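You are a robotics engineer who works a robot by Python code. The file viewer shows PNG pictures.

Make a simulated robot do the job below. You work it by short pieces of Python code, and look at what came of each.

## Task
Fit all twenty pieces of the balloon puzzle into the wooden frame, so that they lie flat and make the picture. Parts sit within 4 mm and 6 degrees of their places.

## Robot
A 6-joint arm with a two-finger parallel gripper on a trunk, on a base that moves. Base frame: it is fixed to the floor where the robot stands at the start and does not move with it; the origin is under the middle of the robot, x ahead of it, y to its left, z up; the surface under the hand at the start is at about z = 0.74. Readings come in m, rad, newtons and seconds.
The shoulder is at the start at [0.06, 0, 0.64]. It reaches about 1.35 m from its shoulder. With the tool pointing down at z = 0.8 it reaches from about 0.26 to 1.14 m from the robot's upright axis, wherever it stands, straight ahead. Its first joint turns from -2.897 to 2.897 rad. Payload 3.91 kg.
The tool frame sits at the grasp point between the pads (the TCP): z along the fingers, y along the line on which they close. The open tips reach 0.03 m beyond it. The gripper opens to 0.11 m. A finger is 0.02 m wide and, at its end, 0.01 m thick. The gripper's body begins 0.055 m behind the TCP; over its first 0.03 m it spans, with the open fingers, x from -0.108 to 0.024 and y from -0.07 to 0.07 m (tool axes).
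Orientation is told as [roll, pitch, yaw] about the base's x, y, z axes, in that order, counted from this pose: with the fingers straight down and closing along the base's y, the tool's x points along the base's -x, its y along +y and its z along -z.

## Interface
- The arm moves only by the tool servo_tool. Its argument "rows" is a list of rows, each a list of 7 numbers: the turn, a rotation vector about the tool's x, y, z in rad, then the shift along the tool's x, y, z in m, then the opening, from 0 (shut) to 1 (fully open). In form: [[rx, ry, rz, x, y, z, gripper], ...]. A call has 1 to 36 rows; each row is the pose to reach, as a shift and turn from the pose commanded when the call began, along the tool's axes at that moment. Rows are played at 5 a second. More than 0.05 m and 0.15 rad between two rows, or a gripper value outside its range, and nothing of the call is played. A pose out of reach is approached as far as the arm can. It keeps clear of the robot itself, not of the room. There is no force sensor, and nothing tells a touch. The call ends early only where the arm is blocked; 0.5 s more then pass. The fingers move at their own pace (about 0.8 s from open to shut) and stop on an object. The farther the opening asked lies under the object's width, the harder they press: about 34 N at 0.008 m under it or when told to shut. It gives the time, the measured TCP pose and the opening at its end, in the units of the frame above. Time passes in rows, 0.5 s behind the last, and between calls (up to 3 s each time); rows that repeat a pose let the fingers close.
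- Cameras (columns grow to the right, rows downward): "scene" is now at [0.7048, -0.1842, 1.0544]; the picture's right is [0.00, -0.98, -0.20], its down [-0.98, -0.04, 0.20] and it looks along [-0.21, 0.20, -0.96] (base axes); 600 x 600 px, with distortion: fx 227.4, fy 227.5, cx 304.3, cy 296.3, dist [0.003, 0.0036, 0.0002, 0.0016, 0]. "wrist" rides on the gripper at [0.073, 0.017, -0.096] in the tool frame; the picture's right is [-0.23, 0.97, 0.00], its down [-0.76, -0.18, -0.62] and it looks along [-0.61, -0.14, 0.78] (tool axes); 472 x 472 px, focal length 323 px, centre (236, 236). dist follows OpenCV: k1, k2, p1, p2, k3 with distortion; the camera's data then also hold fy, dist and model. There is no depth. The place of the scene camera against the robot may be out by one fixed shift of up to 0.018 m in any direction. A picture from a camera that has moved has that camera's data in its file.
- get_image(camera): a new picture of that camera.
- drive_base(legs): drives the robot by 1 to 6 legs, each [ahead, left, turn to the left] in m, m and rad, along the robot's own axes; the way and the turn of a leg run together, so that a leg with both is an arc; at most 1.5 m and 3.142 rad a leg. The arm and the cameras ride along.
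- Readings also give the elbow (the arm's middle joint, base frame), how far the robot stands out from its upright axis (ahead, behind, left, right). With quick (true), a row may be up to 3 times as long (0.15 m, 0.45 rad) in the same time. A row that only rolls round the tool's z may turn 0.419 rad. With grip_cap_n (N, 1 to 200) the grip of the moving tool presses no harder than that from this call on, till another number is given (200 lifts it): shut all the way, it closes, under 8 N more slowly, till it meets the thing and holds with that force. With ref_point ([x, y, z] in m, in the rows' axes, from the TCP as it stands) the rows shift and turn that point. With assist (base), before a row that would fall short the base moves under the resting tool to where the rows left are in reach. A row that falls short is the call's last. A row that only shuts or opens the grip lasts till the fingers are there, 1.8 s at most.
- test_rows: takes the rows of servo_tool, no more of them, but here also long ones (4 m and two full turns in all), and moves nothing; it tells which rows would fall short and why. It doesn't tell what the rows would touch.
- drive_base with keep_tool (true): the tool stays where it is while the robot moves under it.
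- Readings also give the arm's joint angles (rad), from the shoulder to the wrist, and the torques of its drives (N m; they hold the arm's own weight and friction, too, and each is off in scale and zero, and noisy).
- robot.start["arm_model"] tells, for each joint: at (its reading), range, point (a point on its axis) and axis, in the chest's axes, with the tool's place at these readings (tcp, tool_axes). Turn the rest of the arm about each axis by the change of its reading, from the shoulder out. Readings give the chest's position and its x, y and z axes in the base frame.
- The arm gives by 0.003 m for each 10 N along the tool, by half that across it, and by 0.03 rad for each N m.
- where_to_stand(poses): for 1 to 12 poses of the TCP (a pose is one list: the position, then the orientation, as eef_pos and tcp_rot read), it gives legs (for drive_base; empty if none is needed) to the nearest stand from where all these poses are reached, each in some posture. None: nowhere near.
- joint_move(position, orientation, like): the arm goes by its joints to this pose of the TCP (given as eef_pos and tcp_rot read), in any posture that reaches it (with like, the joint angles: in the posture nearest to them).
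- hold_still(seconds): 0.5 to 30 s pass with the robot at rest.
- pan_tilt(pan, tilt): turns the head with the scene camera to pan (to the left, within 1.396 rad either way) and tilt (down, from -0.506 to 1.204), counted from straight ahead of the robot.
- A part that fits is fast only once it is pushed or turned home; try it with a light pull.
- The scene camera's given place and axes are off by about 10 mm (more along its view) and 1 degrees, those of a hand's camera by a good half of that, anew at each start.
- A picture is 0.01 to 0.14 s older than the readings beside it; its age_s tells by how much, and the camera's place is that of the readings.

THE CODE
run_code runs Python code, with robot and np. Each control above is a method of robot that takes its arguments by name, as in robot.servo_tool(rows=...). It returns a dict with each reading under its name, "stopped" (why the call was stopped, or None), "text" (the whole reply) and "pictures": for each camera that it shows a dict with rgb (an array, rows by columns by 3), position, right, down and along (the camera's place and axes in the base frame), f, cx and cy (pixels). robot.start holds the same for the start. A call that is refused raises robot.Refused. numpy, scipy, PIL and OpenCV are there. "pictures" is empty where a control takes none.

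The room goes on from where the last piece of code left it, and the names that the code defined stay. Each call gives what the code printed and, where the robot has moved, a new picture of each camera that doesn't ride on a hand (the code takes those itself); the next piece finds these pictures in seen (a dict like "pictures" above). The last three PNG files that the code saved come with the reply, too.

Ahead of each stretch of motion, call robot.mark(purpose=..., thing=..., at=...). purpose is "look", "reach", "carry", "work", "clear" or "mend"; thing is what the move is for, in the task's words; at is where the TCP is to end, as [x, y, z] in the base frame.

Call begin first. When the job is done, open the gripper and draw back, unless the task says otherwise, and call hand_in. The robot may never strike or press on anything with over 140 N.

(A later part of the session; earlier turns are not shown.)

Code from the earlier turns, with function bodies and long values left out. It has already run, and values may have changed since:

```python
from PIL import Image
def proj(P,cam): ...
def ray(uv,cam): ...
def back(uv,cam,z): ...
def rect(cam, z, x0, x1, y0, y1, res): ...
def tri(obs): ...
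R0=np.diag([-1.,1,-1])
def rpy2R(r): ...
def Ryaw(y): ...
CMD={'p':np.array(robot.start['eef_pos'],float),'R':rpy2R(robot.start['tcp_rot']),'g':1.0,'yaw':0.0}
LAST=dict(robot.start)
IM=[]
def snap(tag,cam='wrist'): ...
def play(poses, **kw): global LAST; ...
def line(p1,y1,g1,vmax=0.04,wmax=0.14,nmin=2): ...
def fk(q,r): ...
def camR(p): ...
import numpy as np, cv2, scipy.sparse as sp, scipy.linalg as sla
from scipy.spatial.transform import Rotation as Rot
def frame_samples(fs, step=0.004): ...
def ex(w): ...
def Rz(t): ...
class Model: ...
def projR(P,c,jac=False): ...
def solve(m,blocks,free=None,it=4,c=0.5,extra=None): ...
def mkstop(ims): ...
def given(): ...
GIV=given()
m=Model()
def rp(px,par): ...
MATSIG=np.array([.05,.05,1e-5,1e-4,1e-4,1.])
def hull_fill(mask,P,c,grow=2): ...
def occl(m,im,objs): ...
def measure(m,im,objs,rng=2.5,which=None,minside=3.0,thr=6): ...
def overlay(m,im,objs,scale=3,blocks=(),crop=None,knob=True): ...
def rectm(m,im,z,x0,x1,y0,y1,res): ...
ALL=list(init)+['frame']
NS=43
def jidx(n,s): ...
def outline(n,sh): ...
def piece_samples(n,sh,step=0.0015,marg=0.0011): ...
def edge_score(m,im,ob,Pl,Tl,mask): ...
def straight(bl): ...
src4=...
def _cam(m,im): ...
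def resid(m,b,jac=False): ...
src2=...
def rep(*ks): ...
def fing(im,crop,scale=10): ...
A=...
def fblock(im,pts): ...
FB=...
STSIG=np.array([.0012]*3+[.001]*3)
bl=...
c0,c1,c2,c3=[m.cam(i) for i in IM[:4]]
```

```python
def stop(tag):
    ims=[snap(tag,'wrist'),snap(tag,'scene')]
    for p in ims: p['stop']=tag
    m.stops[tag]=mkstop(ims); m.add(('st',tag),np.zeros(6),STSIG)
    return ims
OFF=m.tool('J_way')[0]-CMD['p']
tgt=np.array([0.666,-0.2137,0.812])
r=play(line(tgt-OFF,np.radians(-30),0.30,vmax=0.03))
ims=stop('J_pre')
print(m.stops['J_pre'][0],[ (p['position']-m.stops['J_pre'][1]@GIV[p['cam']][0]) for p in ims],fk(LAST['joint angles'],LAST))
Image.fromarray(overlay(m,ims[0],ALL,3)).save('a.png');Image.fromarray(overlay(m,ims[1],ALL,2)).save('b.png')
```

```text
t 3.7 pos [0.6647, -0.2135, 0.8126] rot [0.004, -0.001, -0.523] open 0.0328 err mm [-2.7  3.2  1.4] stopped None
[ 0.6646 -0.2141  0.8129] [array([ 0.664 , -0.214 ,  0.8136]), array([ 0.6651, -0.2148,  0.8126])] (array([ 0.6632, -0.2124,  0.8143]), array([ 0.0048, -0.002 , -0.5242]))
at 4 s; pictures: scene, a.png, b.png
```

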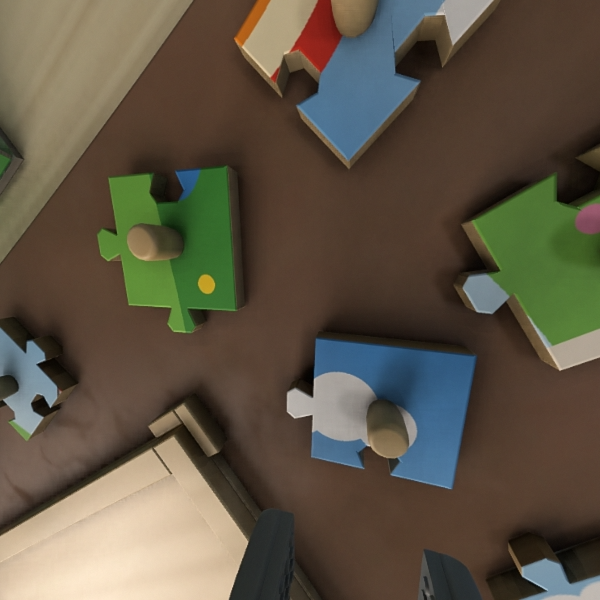

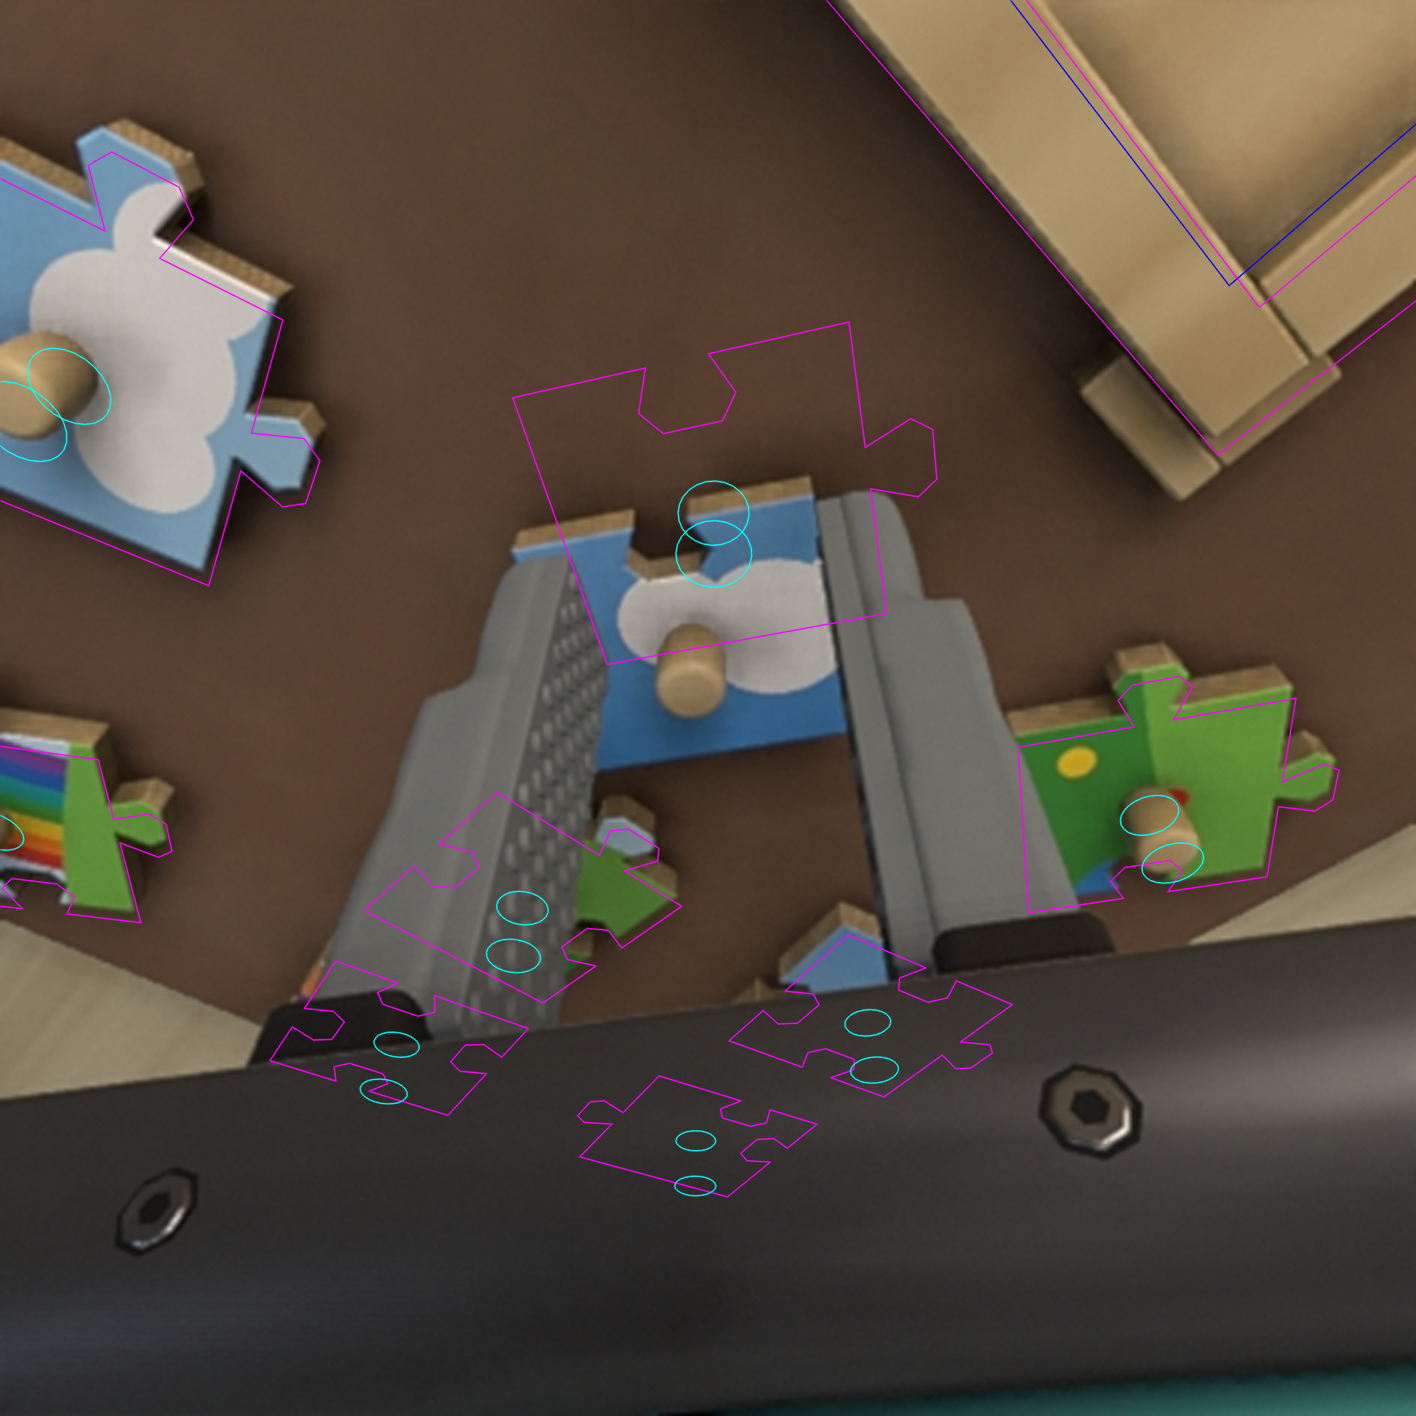

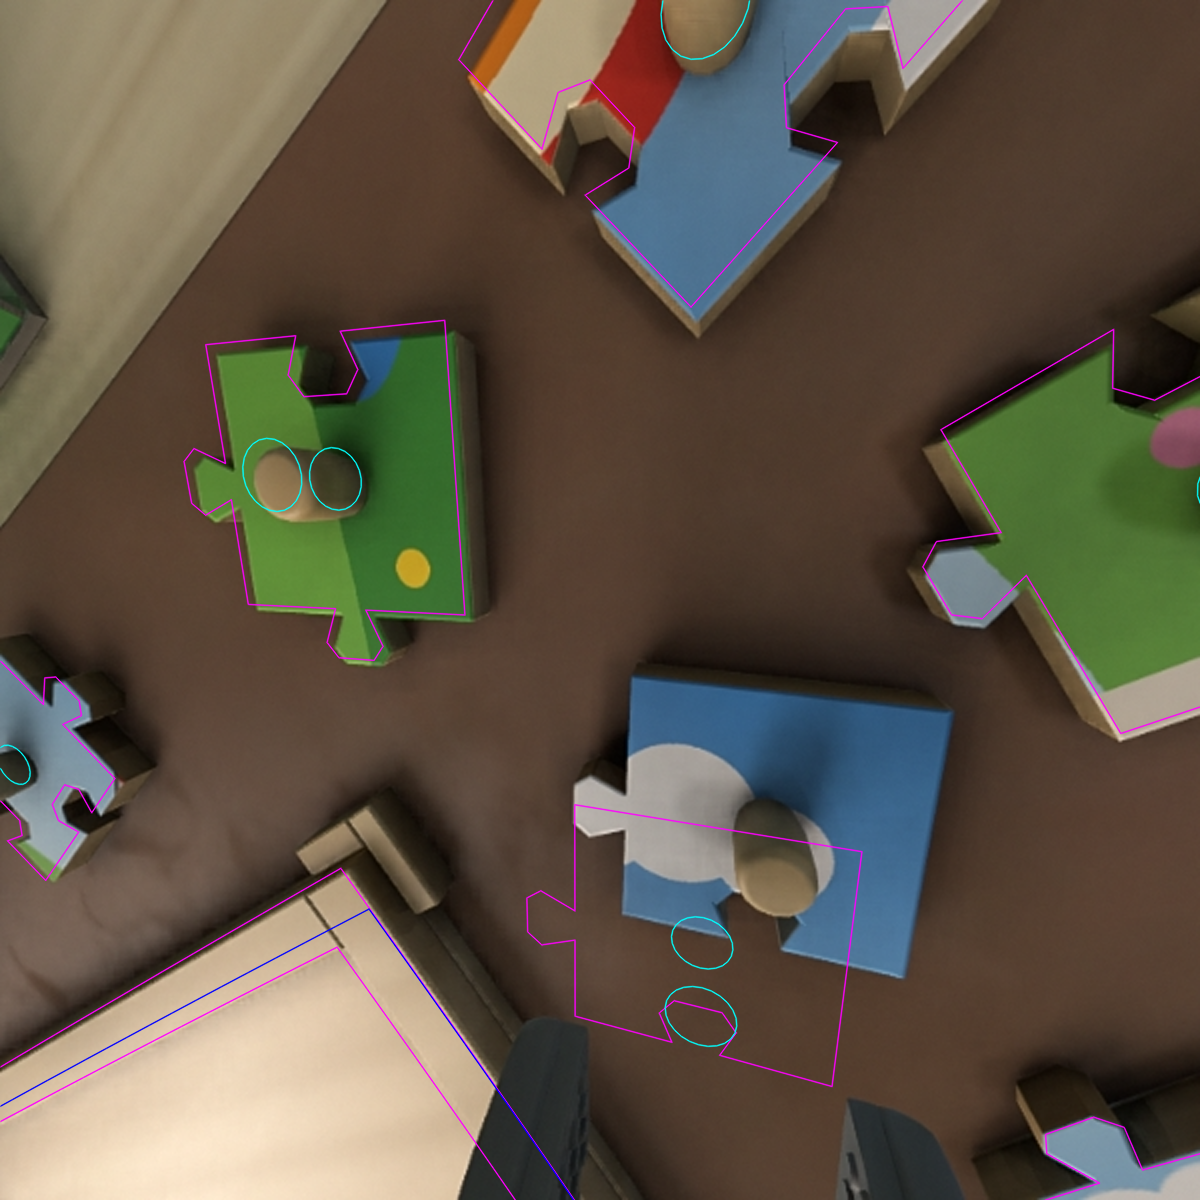

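```python
for cam,old in(('wrist',ims[0]),('scene',ims[1])):
    r=robot.get_image(camera=cam); p=r['pictures'][cam]; print(r.get('time'),p['position'],old['position'],p['age_s'],old['age_s'])
    g=lambda x: cv2.cvtColor(x,cv2.COLOR_RGB2GRAY).astype(np.float32)
    print(cv2.phaseCorrelate(g(old['rgb'])[:200],g(p['rgb'])[:200]),np.abs(p['rgb'].astype(float)-old['rgb']).mean())
p=seen['scene']; print(p['position'],p['age_s'],cv2.phaseCorrelate(g(old['rgb'])[:200],g(p['rgb'])[:200]))
# rough pose from hand-picked corners
def cblock(im,o,cs,sc=1,w=2):
    B=[];uv=[];nn=[]
    for (sx,sy),c in zip(((1,1),(1,-1),(-1,-1),(-1,1)),cs):
        if c is None: continue
        b=np.zeros((3,NS));b[0,0]=sx;b[1,0]=sy; q=(np.array(c)+.5)/sc-.5
        B+=[b,b];uv+=[q,q];nn+=[[1,0],[0,1]]
    return dict(im=im,o=o,B=np.array(B),uv=np.array(uv),n=np.array(nn,float),w=np.ones(len(B))*w)
m.obj['J1']=dict(n='J',shape='sh',lev='zmat'); m.add(('o','J1'),m.P['o','J']+[.025,-.018,0,0,0,0],MATSIG)
m.SIG['st','J_pre']=np.array([.005]*3+[.01]*3)
cb=[cblock(ims[1],'J1',[(632,677),(952,712),(905,977),(623,913)],2),cblock(ims[1],'E',[(258,607),(218,356),(455,333),(472,621)],2),cblock(ims[0],'J1',[None,None,(513,550),(813,495)],3),
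    cblock(ims[0],'K',[None,None,(274,303),(203,569)],3),cblock(ims[1],'F',[(698,317),(484,93),None,None],2)]
print(solve(m,cb,free=lambda k:k in(('st','J_pre'),('o','J1')),c=50))
NOW=[n for n in ALL if n!='J']+['J1']
for rng in(3,2.5,2):
    b2=sum([measure(m,im,NOW,rng) for im in ims],[]); print(solve(m,b2,free=lambda k:k in(('st','J_pre'),('o','J1'))))
rep(('st','J_pre'),('o','J1'))
Image.fromarray(overlay(m,ims[0],NOW,3)).save('a.png');Image.fromarray(overlay(m,ims[1],NOW,2)).save('b.png')
```

```text
None [ 0.6086 -0.1632  0.9091] [ 0.6086 -0.1632  0.9091] 0.13 0.13
((0.0008471470618474086, -0.0018419479888081014), 0.9785934346516927) 2.9859939074020874
None [ 0.7507 -0.2345  0.8193] [ 0.7507 -0.2345  0.8193] 0.106 0.106
((0.011599750448226587, -0.004843186130074173), 1.0047727554321289) 0.8541777777777778
[ 0.7507 -0.2345  0.8193] 0.106 ((0.01836270675198648, -0.019169737048372326), 1.0102193336486816)
(28, 1.179658279726779)
(972, 0.6937464054436329)
(1032, 0.5298251170096304)
(1035, 0.5048489502756401)
('st', 'J_pre') [ 2.108 -0.361  1.315 -0.547  2.12   2.35 ]  sd [0.034 0.032 0.026 0.256 0.351 0.192]
('o', 'J1') [ 685.566 -235.71     0.001   -0.003    0.003 -543.244]  sd [0.037 0.037 0.01  0.1   0.1   1.318]
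at 4 s; pictures: a.png, b.png
```

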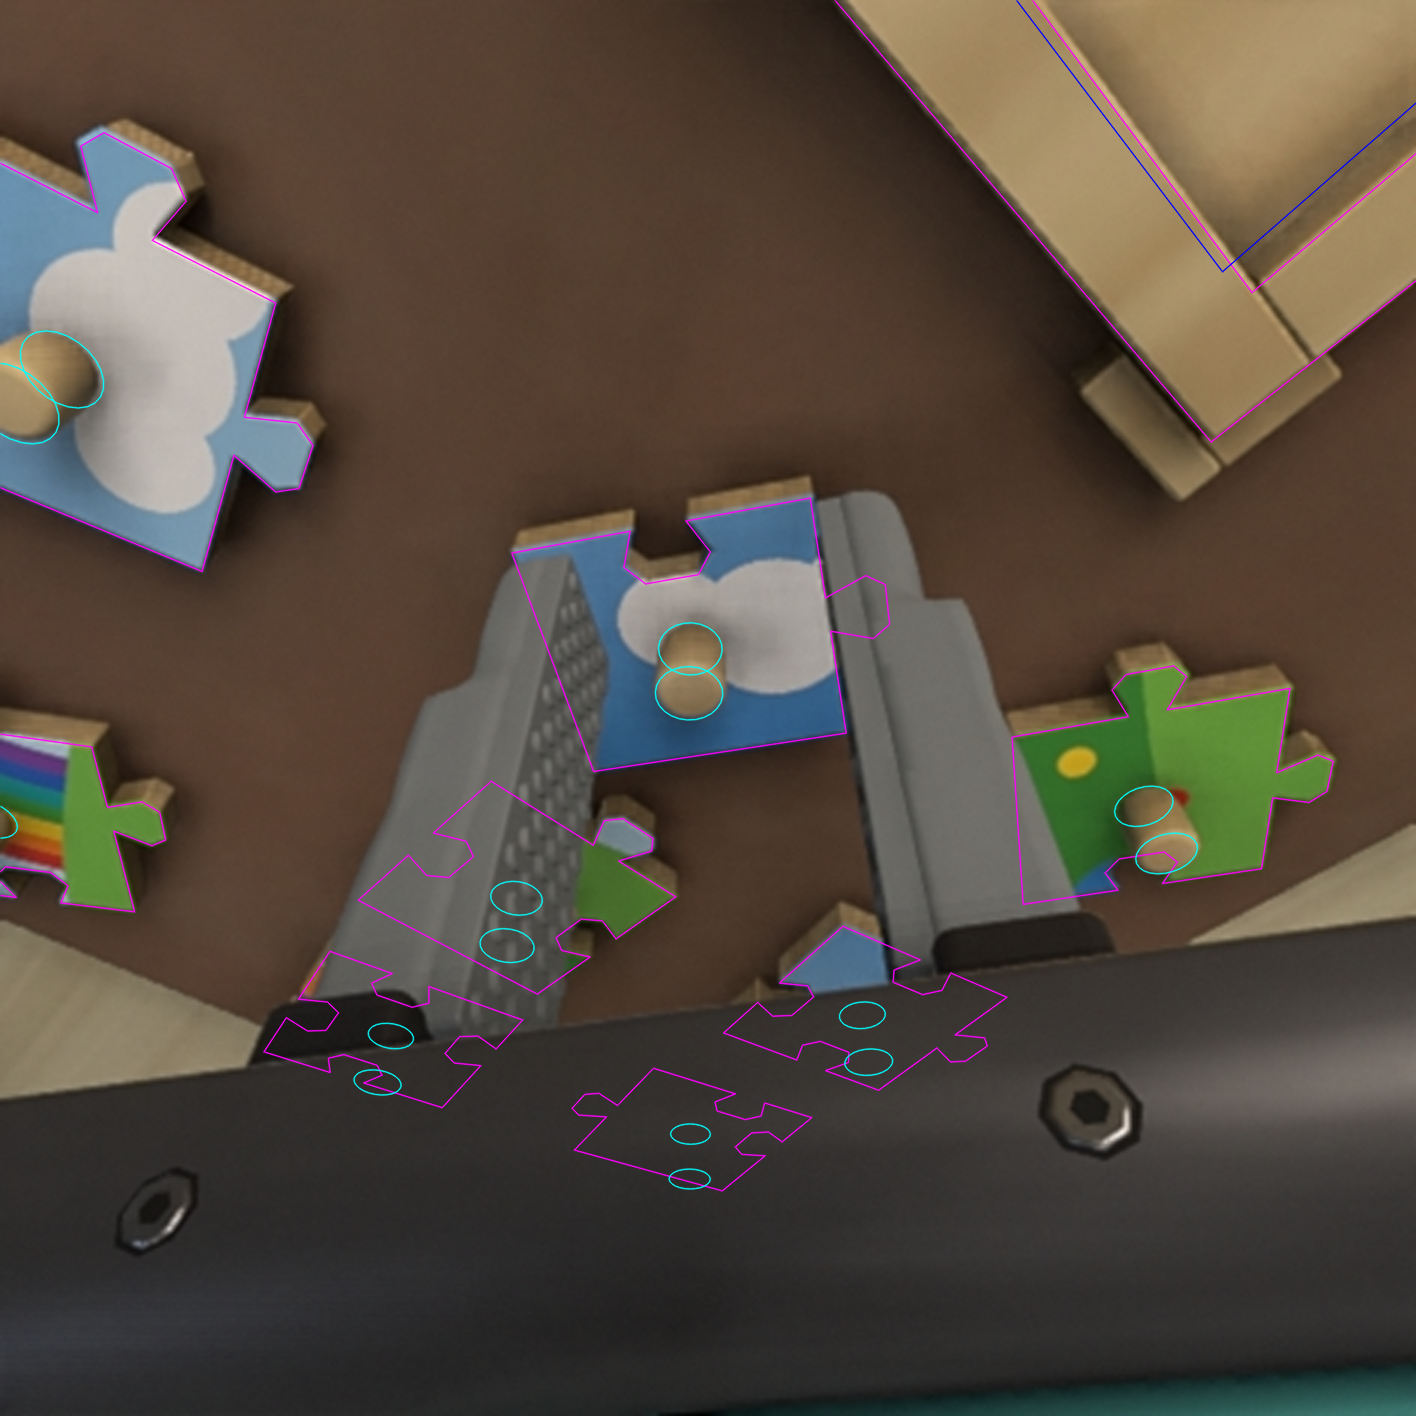

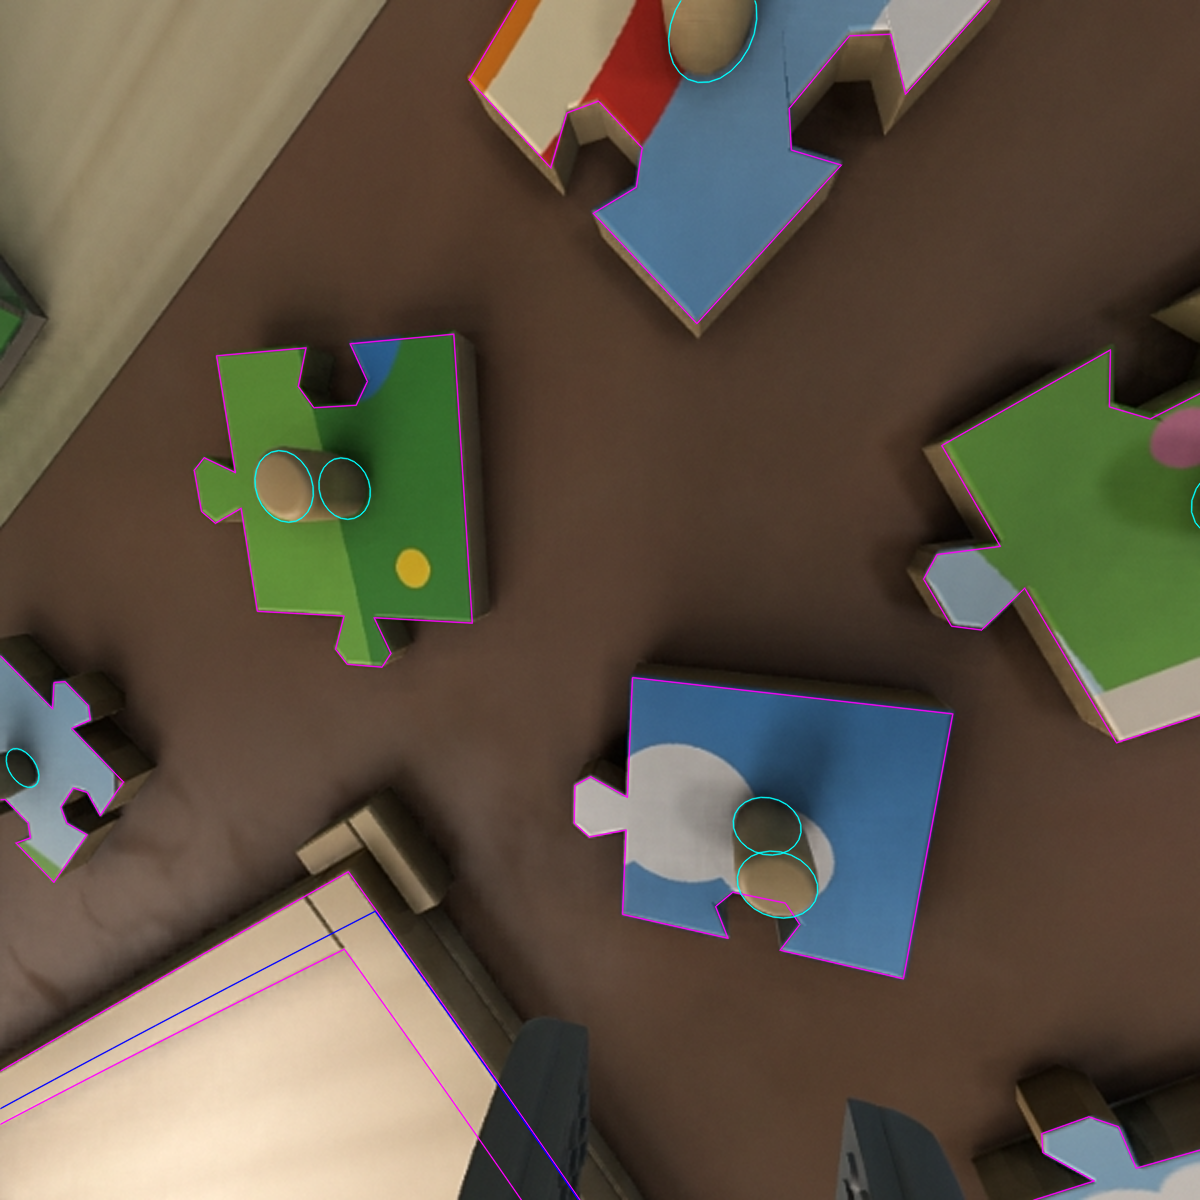

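```python
VIS={'start':list(ALL),'J_way':list(ALL),'J_pre':list(NOW)}
m.SIG['st','J_pre']=STSIG
def fullba(rngs=(2,2),stops=None):
    global bl
    for rng in rngs:
        bl=sum([measure(m,im,VIS[im['stop']],rng) for im in IM if im['stop'] in VIS and (stops is None or im['stop'] in stops)],[]); print(solve(m,bl+FB,it=3))
fullba((2.5,2,2))
def repall():
    rep('sh','zmat','fs','fg',('o','frame'),('cam','wrist'),('cam','scene'),('K','wrist'),('K','scene'),('eb','wrist'),('eb','scene'))
repall(); rep(('o','J1'),*[('st',t) for t in VIS])
for im in IM:
    r=np.concatenate([resid(m,b) for b in bl if b['im'] is im]); p,R=m.tool(im['stop']); print(im['tag'],im['cam'],len(r),round(np.median(abs(r))*1.48,3),(p-im['cmd_p'])*1e3,Rot.from_matrix(R@im['cmd_R'].T).as_rotvec()*1e3)
for b in FB: print(resid(m,b))
```

```text
(6414, 0.18455251423655317)
(6370, 0.1954339328908145)
(6369, 0.1945348858707775)
sh [25.081 25.021  3.433  6.535  4.195  7.271 10.349  4.849  7.535  4.63   6.35  10.312]  sd [0.133 0.135 0.068 0.07  0.12  0.128 0.068 0.07  0.075 0.113 0.115 0.066]
zmat [758.315]  sd [1.098]
fs [103.041 128.678  14.764  10.   ]  sd [0.547 0.695 0.109 5.   ]
fg [   9.635   29.941    0.577 1000.   ]  sd [0.139 0.496 0.22  0.001]
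('o', 'frame') [575.791 -18.993 763.005   0.005  -0.    100.733]  sd [0.967 1.261 1.086 0.1   0.1   2.702]
('cam', 'wrist') [-1.126  0.909  4.942  9.267 -7.573 -3.288]  sd [0.4   0.279 0.804 1.179 2.105 2.573]
('cam', 'scene') [  0.864 -22.245 -15.094 -13.451 -11.276  -5.059]  sd [0.486 0.233 0.576 0.901 0.914 2.577]
('K', 'wrist') [ 0.022 -1.196  2.464  0.001  0.   ]  sd [0.002 0.412 0.83  0.002 0.001]
('K', 'scene') [ 0.013 -2.265 -0.199 -0.     0.   ]  sd [0.002 0.31  0.498 0.001 0.   ]
('eb', 'wrist') [0.998]  sd [0.078]
('eb', 'scene') [0.43]  sd [0.06]
('o', 'J1') [ 684.673 -235.592    0.002   -0.009   -0.007 -543.669]  sd [0.744 0.729 0.01  0.1   0.1   2.986]
('st', 'start') [-2.047  0.588  0.081  0.531  0.114  0.093]  sd [0.735 0.716 0.951 0.71  0.766 0.612]
('st', 'J_way') [ 0.591 -0.042 -0.783 -0.308 -0.953 -1.089]  sd [0.698 0.696 0.7   0.601 0.646 0.595]
('st', 'J_pre') [ 1.473 -0.392  0.697 -0.307  0.983  1.005]  sd [0.713 0.703 0.88  0.681 0.695 0.61 ]
start wrist 831 0.206 [-2.3274  1.1218 -0.0747] [ 1.4317  0.4574 -0.0029]
start scene 1908 0.174 [-2.3274  1.1218 -0.0747] [ 1.4317  0.4574 -0.0029]
J_way wrist 779 0.213 [-2.1485  3.1564  0.2684] [ 4.3122  2.1988 -1.027 ]
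J_way scene 1794 0.184 [-2.1485  3.1564  0.2684] [ 4.3122  2.1988 -1.027 ]
J_pre wrist 362 0.197 [-1.3203  2.2434  2.3884] [ 2.8723 -2.8646  0.2332]
J_pre scene 675 0.286 [-1.3203  2.2434  2.3884] [ 2.8723 -2.8646  0.2332]
[ 0.5369 -0.6892 -0.3519 -0.0531  0.3854  0.0709  0.2159 -0.4058]
[ 0.1835  0.048   0.2325  0.9824 -0.122   0.169 ]
[ 0.4592 -0.0738  0.3253  0.5794  0.126  -0.0625]
at 4 s; pictures: none, as the robot has not moved
```

```python
import copy
bak=copy.deepcopy(m.P)
IM[5]['stop']='J_pre_s'; m.stops['J_pre_s']=m.stops['J_pre']; m.add(('st','J_pre_s'),np.zeros(6),STSIG); m.P['st','J_pre_s']=m.P['st','J_pre'].copy(); VIS['J_pre_s']=VIS['J_pre']
fullba((2,2)); repall(); rep(('o','J1'),*[('st',t) for t in VIS])
for im in IM:
    r=np.concatenate([resid(m,b) for b in bl if b['im'] is im]); p,R=m.tool(im['stop']); print(im['tag'],im['cam'],im['age_s'],len(r),round(np.median(abs(r))*1.48,3),(p-im['cmd_p'])*1e3,Rot.from_matrix(R@im['cmd_R'].T).as_rotvec()*1e3)
def resplot(im,bl,k=30,scale=2):
    I=cv2.resize(im['rgb'],None,fx=scale,fy=scale,interpolation=cv2.INTER_CUBIC)//2
    for b in bl:
        if b['im'] is im:
            r=resid(m,b)
            for q,n,e in zip(b['uv'],b['n'],r):
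                a=(q+.5)*scale; cv2.line(I,tuple(map(int,a)),tuple(map(int,a-n*np.clip(e,-1,1)*k)),(0,255,0) if e>0 else (255,80,80),1)
    return I
Image.fromarray(resplot(IM[5],bl)).save('a.png');Image.fromarray(resplot(IM[4],bl,scale=3)).save('b.png')
```

```text
(6370, 0.1636156194484838)
(6383, 0.16160129352768662)
sh [25.056 24.959  3.457  6.528  4.193  7.243 10.329  4.831  7.517  4.625  6.35  10.312]  sd [0.127 0.129 0.066 0.067 0.115 0.122 0.065 0.071 0.074 0.113 0.114 0.064]
zmat [758.27]  sd [0.951]
fs [102.899 128.4    14.812  10.   ]  sd [0.526 0.667 0.106 5.   ]
fg [   9.647   29.94     0.621 1000.   ]  sd [0.136 0.496 0.22  0.001]
('o', 'frame') [575.769 -19.214 762.87    0.007   0.003 100.178]  sd [0.888 1.185 0.943 0.1   0.1   2.657]
('cam', 'wrist') [ -1.084   0.937   5.069   9.536 -12.107  -4.07 ]  sd [0.388 0.287 0.785 1.138 2.178 2.545]
('cam', 'scene') [  0.367 -22.329 -15.567 -14.144 -10.718  -5.114]  sd [0.482 0.251 0.577 0.843 0.886 2.552]
('K', 'wrist') [ 0.022 -0.985  3.891  0.001  0.   ]  sd [0.002 0.417 0.85  0.002 0.001]
('K', 'scene') [ 0.017 -2.462 -0.261  0.001 -0.   ]  sd [0.002 0.337 0.5   0.001 0.   ]
('eb', 'wrist') [0.972]  sd [0.077]
('eb', 'scene') [0.396]  sd [0.06]
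('o', 'J1') [ 684.531 -235.416    0.003   -0.009   -0.011 -544.366]  sd [0.646 0.637 0.01  0.1   0.1   2.943]
('st', 'start') [-2.459  0.596  0.113  0.43  -0.225 -0.138]  sd [0.661 0.638 0.956 0.694 0.757 0.556]
('st', 'J_way') [ 0.242  0.124 -0.87  -0.318 -0.56  -1.078]  sd [0.604 0.603 0.602 0.561 0.611 0.535]
('st', 'J_pre') [ 1.38  -0.633  0.45   0.086  0.618  1.061]  sd [0.617 0.61  0.711 0.764 0.813 0.637]
('st', 'J_pre_s') [ 0.855  0.07   0.302 -0.3    0.179  0.162]  sd [0.614 0.61  0.725 0.672 0.686 0.567]
start wrist 0.117 831 0.138 [-2.7388  1.1297 -0.0424] [ 1.3305  0.1184 -0.234 ]
start scene 0.127 1913 0.15 [-2.7388  1.1297 -0.0424] [ 1.3305  0.1184 -0.234 ]
J_way wrist 0.119 779 0.154 [-2.497   3.3224  0.1812] [ 4.3024  2.5916 -1.0165]
J_way scene 0.129 1801 0.159 [-2.497   3.3224  0.1812] [ 4.3024  2.5916 -1.0165]
J_pre wrist 0.13 362 0.159 [-1.4139  2.0025  2.1418] [ 3.2659 -3.2292  0.2897]
J_pre scene 0.106 677 0.277 [-1.9387  2.7058  1.994 ] [ 2.8775 -3.6696 -0.6085]
at 4 s; pictures: a.png, b.png
```

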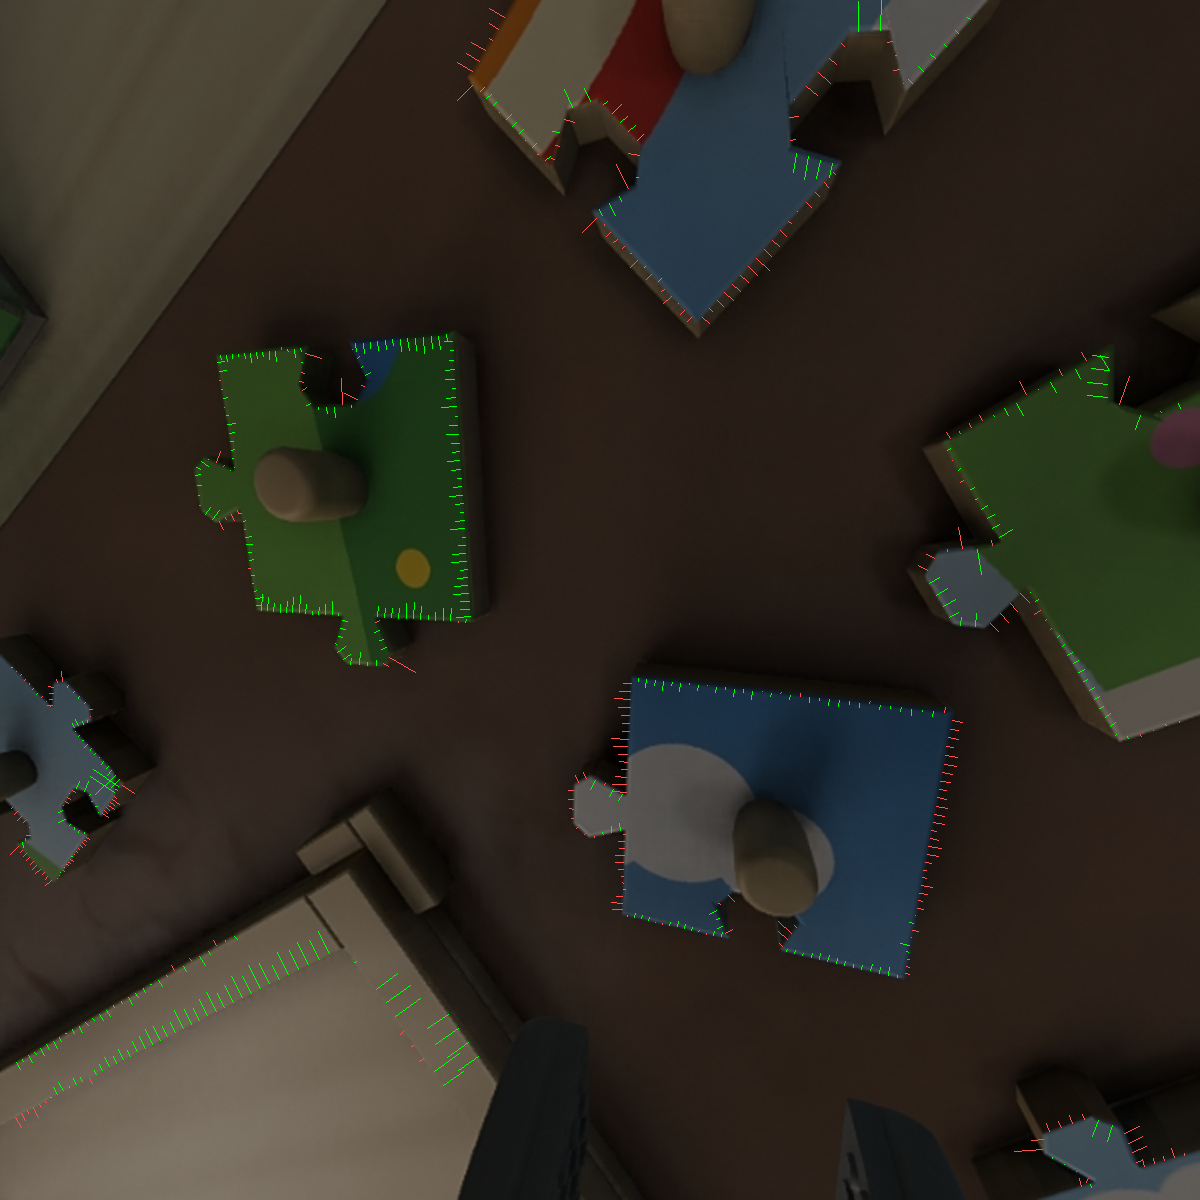

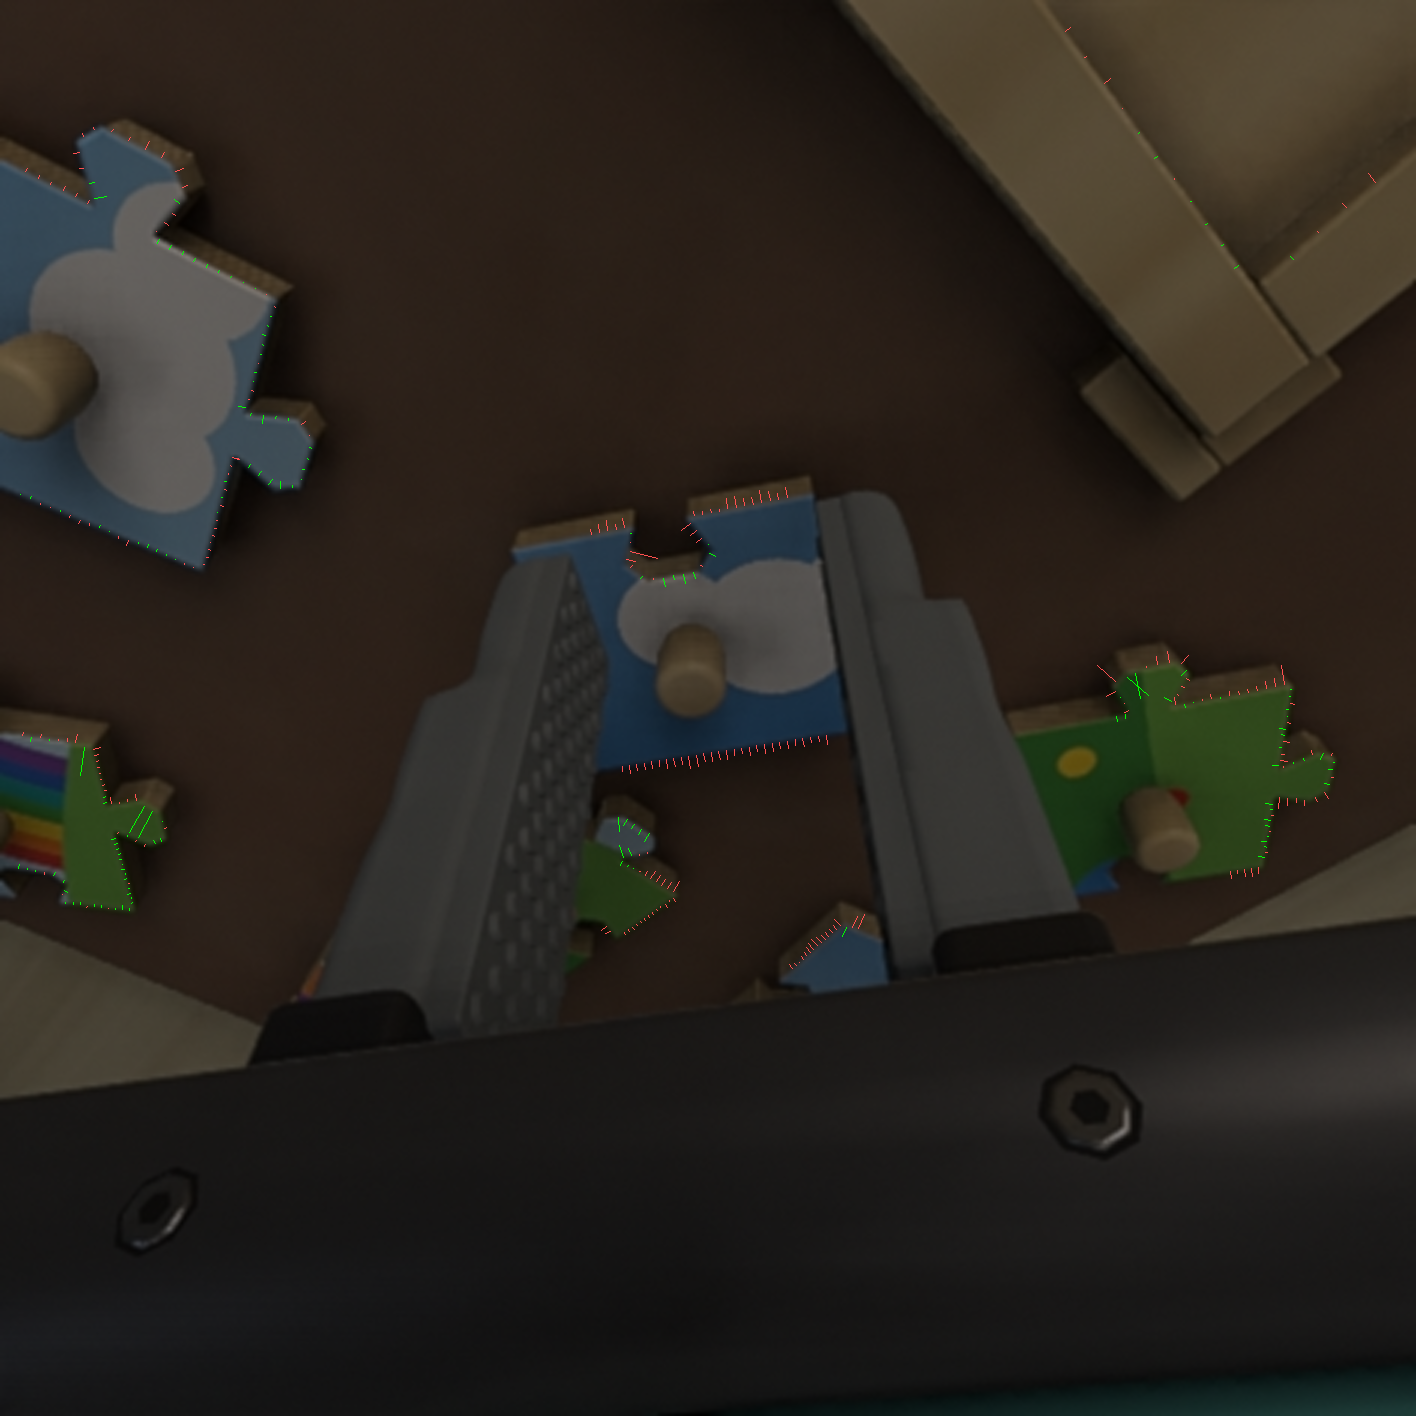

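```python
def spline(way,vmax=0.04,wmax=0.14,settle=0,nmin=2,ease=0.75):
    # way: list of (p,yaw,g) after the present pose; Bezier through control points, eased in time
    pts=np.array([[*CMD['p'],CMD['yaw'],CMD['g']]]+[[*p,y,g] for p,y,g in way],float)
    from scipy.special import comb
    k=len(pts)-1; u=np.linspace(0,1,400)[:,None]
    C=sum(comb(k,i)*u**i*(1-u)**(k-i)*pts[i] for i in range(k+1))
    d=np.maximum(np.linalg.norm(np.diff(C[:,:3],axis=0),axis=1)/vmax,np.abs(np.diff(C[:,3]))/wmax); L=np.r_[0,np.cumsum(d+1e-9)]
    n=nmin
    while True:
        t=np.arange(n+1)/n; s=(1-ease)*t+ease*(3*t**2-2*t**3)
        if np.diff(s).max()*L[-1]<=1: break
        n+=1
    out=np.stack([np.interp(s[1:]*L[-1],L,C[:,j]) for j in range(5)],1)
    o=[(r[:3],r[3],float(np.clip(r[4],0,1))) for r in out]
    return o+[o[-1]]*settle
OFF=np.array([-1.7,2.4,1.2])*1e-3
g=np.array([*m.P['o','J1'][:2],m.P['zmat'][0]+0.0325]); y=np.radians(-30)
robot.mark(purpose='reach',thing='puzzle piece: top right corner (cloud)',at=g.tolist())
P=spline([(g-OFF+[0,0,.021],y,.28),(g-OFF+[0,0,.021],y,.28),(g-OFF,y,.26)],vmax=0.014)
P+=[(g-OFF,y,0.0)]*2
r=play(P)
ims=stop('J_grip'); VIS['J_grip']=[n for n in NOW]
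Image.fromarray(overlay(m,ims[0],NOW,3)).save('a.png');Image.fromarray(overlay(m,ims[1],NOW,2)).save('b.png')
```

```text
t 5.8 pos [0.6835, -0.2363, 0.7894] rot [-0.002, 0.004, -0.525] open 0.0107 err mm [-2.7  1.5 -0.2] stopped None
at 6 s; pictures: scene, a.png, b.png
```

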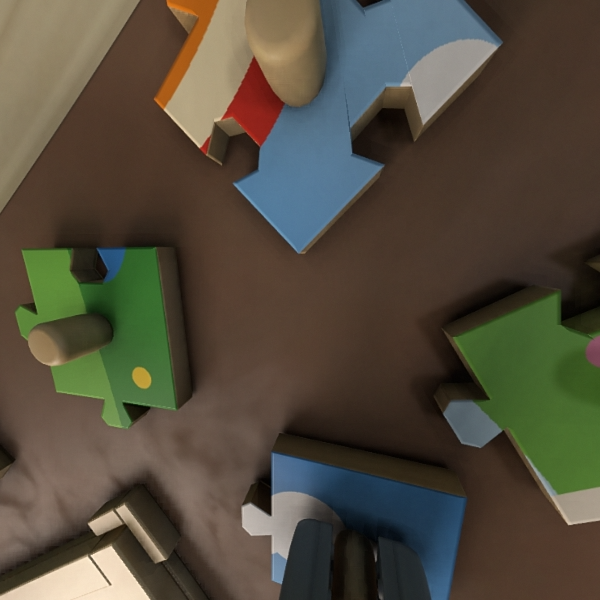

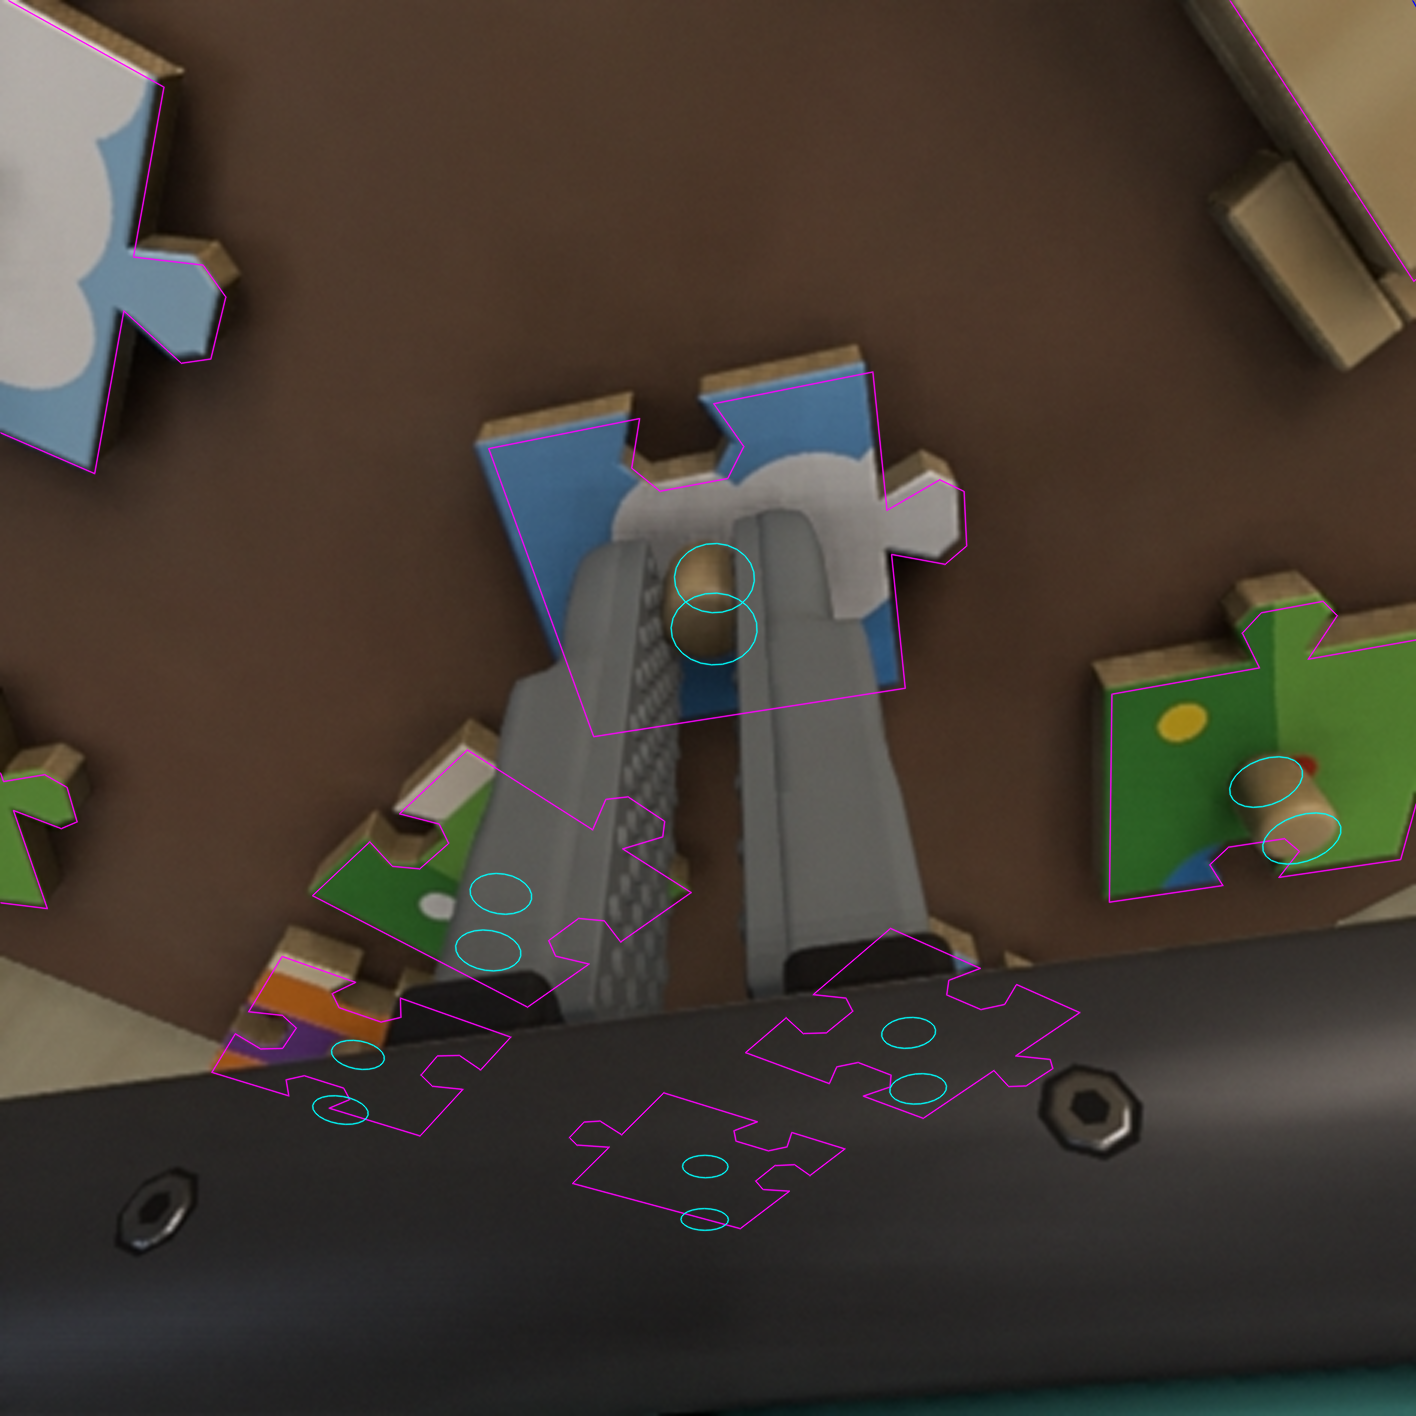

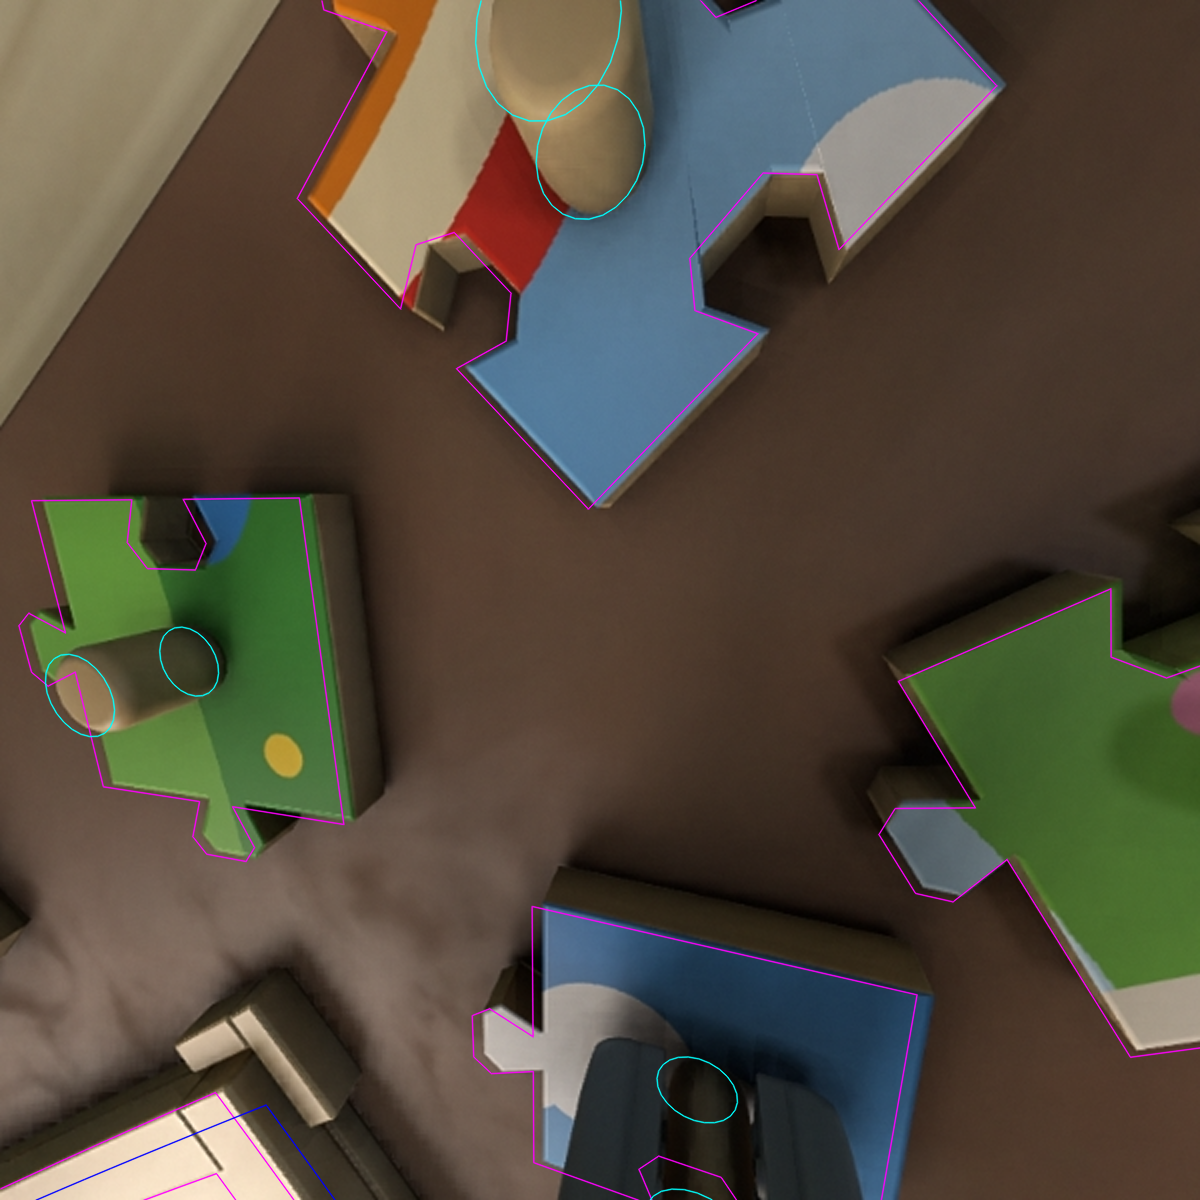

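```python
HSIG=np.array([.004,.003,.003,.02,.03,.1])
def to_hand(name,src,tag):
    p,R,_=m.pose(src); tp,tR=m.tool(tag); H=tR@R0; q=H.T@(p-tp); Q=H.T@R
    yaw=np.arctan2(Q[1,0],Q[0,0]); w=Rot.from_matrix(Q@Rz(-yaw)).as_rotvec()
    m.obj[name]=dict(n=m.obj[src]['n'],shape='sh',hand=True); m.add(('o',name),[q[0],0,q[2],w[0],w[1],yaw],HSIG)
def locate(tag,objs,free_objs=(),rngs=(7,5,3.5,2.5,2),which=None,verbose=True):
    ims=[i for i in IM if i.get('stop')==tag]; fr=[('st',tag)]+[('o',o) for o in free_objs]
    for rng in rngs:
        b=sum([measure(m,im,objs,rng,which=which,minside=max(3,rng*0.9)) for im in ims],[]); q=solve(m,b,free=lambda k:k in fr,c=max(.4,rng/4) if rng>2 else .4,it=3)
    if verbose:
        p,R=m.tool(tag); print(tag,'fit',q,'tool-cmd mm',np.round((p-ims[0]['cmd_p'])*1e3,2),'mrad',np.round(Rot.from_matrix(R@ims[0]['cmd_R'].T).as_rotvec()*1e3,1),'vs reading',np.round(m.P['st',tag]*1e3,1))
    return b
st=[n for n in NOW if n!='J1']
locate('J_grip',NOW,which=st)
to_hand('J_h','J1','J_grip'); print(m.P['o','J_h'])
VIS['J_grip']=st+['J_h']
b=locate('J_grip',VIS['J_grip'],['J_h']); rep(('o','J_h'))
fullba((2,2)); repall(); rep(('o','J_h'),*[('st',t) for t in VIS])
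def perim():
  for im in IM:
    L=[resid(m,b) for b in bl if b['im'] is im]
    if not L: continue
    r=np.concatenate(L); p,R=m.tool(im['stop']); print(im['tag'],im['cam'],im['age_s'],len(r),round(np.median(abs(r))*1.48,3),np.round((p-im['cmd_p'])*1e3,2),np.round(Rot.from_matrix(R@im['cmd_R'].T).as_rotvec()*1e3,1))
perim()
Image.fromarray(overlay(m,ims[0],VIS['J_grip'],3,blocks=bl)).save('a.png');Image.fromarray(resplot(ims[1],bl)).save('b.png')
```

```text
J_grip fit (559, 0.5582274571661286) tool-cmd mm [-1.71  2.16  1.3 ] mrad [ 3.1  5.  -2.4] vs reading [ 0.4  1.   0.8  2.1  1.6 -1.4]
[ 0.0001  0.     -0.0326 -0.0002 -0.0059 -0.0184]
J_grip fit (723, 0.4617514467544068) tool-cmd mm [-1.71  2.16  1.3 ] mrad [ 3.1  5.  -2.4] vs reading [ 0.4  1.   0.8  2.1  1.6 -1.4]
('o', 'J_h') [ -1.111   0.05  -32.707 -11.388   5.449 -19.363]  sd [0.054 0.04  0.048 2.106 3.294 1.639]
(7106, 0.19633642200243712)
(7086, 0.19787910294273806)
sh [25.131 25.062  3.461  6.52   4.226  7.277 10.351  4.854  7.538  4.644  6.409 10.331]  sd [0.118 0.119 0.053 0.057 0.099 0.105 0.057 0.059 0.059 0.083 0.087 0.057]
zmat [757.705]  sd [0.832]
fs [103.393 129.174  14.813  10.   ]  sd [0.491 0.626 0.101 5.   ]
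fg [   9.618   29.93     0.525 1000.   ]  sd [0.13  0.489 0.21  0.001]
('o', 'frame') [575.145 -18.263 762.326   0.006   0.002 100.491]  sd [0.853 1.115 0.826 0.1   0.1   2.624]
('cam', 'wrist') [ -1.578   0.77    5.738   8.649 -10.879  -3.9  ]  sd [0.352 0.263 0.73  1.015 1.919 2.516]
('cam', 'scene') [  0.514 -22.096 -15.394 -14.366 -10.089  -5.339]  sd [0.441 0.233 0.551 0.716 0.769 2.521]
('K', 'wrist') [ 0.018 -0.998  3.416 -0.002 -0.   ]  sd [0.002 0.395 0.772 0.002 0.001]
('K', 'scene') [ 0.013 -2.411  0.072  0.    -0.   ]  sd [0.002 0.278 0.464 0.001 0.   ]
('eb', 'wrist') [0.943]  sd [0.072]
('eb', 'scene') [0.419]  sd [0.054]
('o', 'J_h') [ -1.033   0.13  -32.511 -11.787   2.956 -18.768]  sd [0.13  0.117 0.505 2.028 3.653 2.938]
('st', 'start') [-2.569  0.375  0.259  0.528 -0.192  0.137]  sd [0.613 0.586 0.942 0.679 0.741 0.516]
('st', 'J_way') [ 0.084 -0.041 -1.124 -0.843 -1.329 -1.019]  sd [0.541 0.54  0.551 0.51  0.559 0.483]
('st', 'J_pre') [ 0.966 -0.535  0.482  0.501  0.653  1.632]  sd [0.546 0.543 0.6   0.717 0.792 0.597]
('st', 'J_pre_s') [ 0.943 -0.241 -0.042 -1.079 -0.06   0.551]  sd [0.544 0.542 0.6   0.584 0.621 0.503]
('st', 'J_grip') [ 0.597  0.59   0.425  0.913  0.933 -1.32 ]  sd [0.558 0.554 0.649 0.589 0.644 0.514]
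start wrist 0.117 825 0.192 [-2.85  0.91  0.1 ] [1.4 0.2 0. ]
start scene 0.127 1893 0.174 [-2.85  0.91  0.1 ] [1.4 0.2 0. ]
J_way wrist 0.119 779 0.199 [-2.66  3.16 -0.07] [ 3.8  1.8 -1. ]
J_way scene 0.129 1810 0.182 [-2.66  3.16 -0.07] [ 3.8  1.8 -1. ]
J_pre wrist 0.13 361 0.191 [-1.83  2.1   2.17] [ 3.7 -3.2  0.9]
J_pre scene 0.106 677 0.276 [-1.85  2.4   1.65] [ 2.1 -3.9 -0.2]
J_grip wrist 0.131 309 0.335 [-1.55  1.78  0.89] [ 1.9  4.4 -2.3]
J_grip scene 0.107 412 0.213 [-1.55  1.78  0.89] [ 1.9  4.4 -2.3]
at 6 s; pictures: a.png, b.png
```

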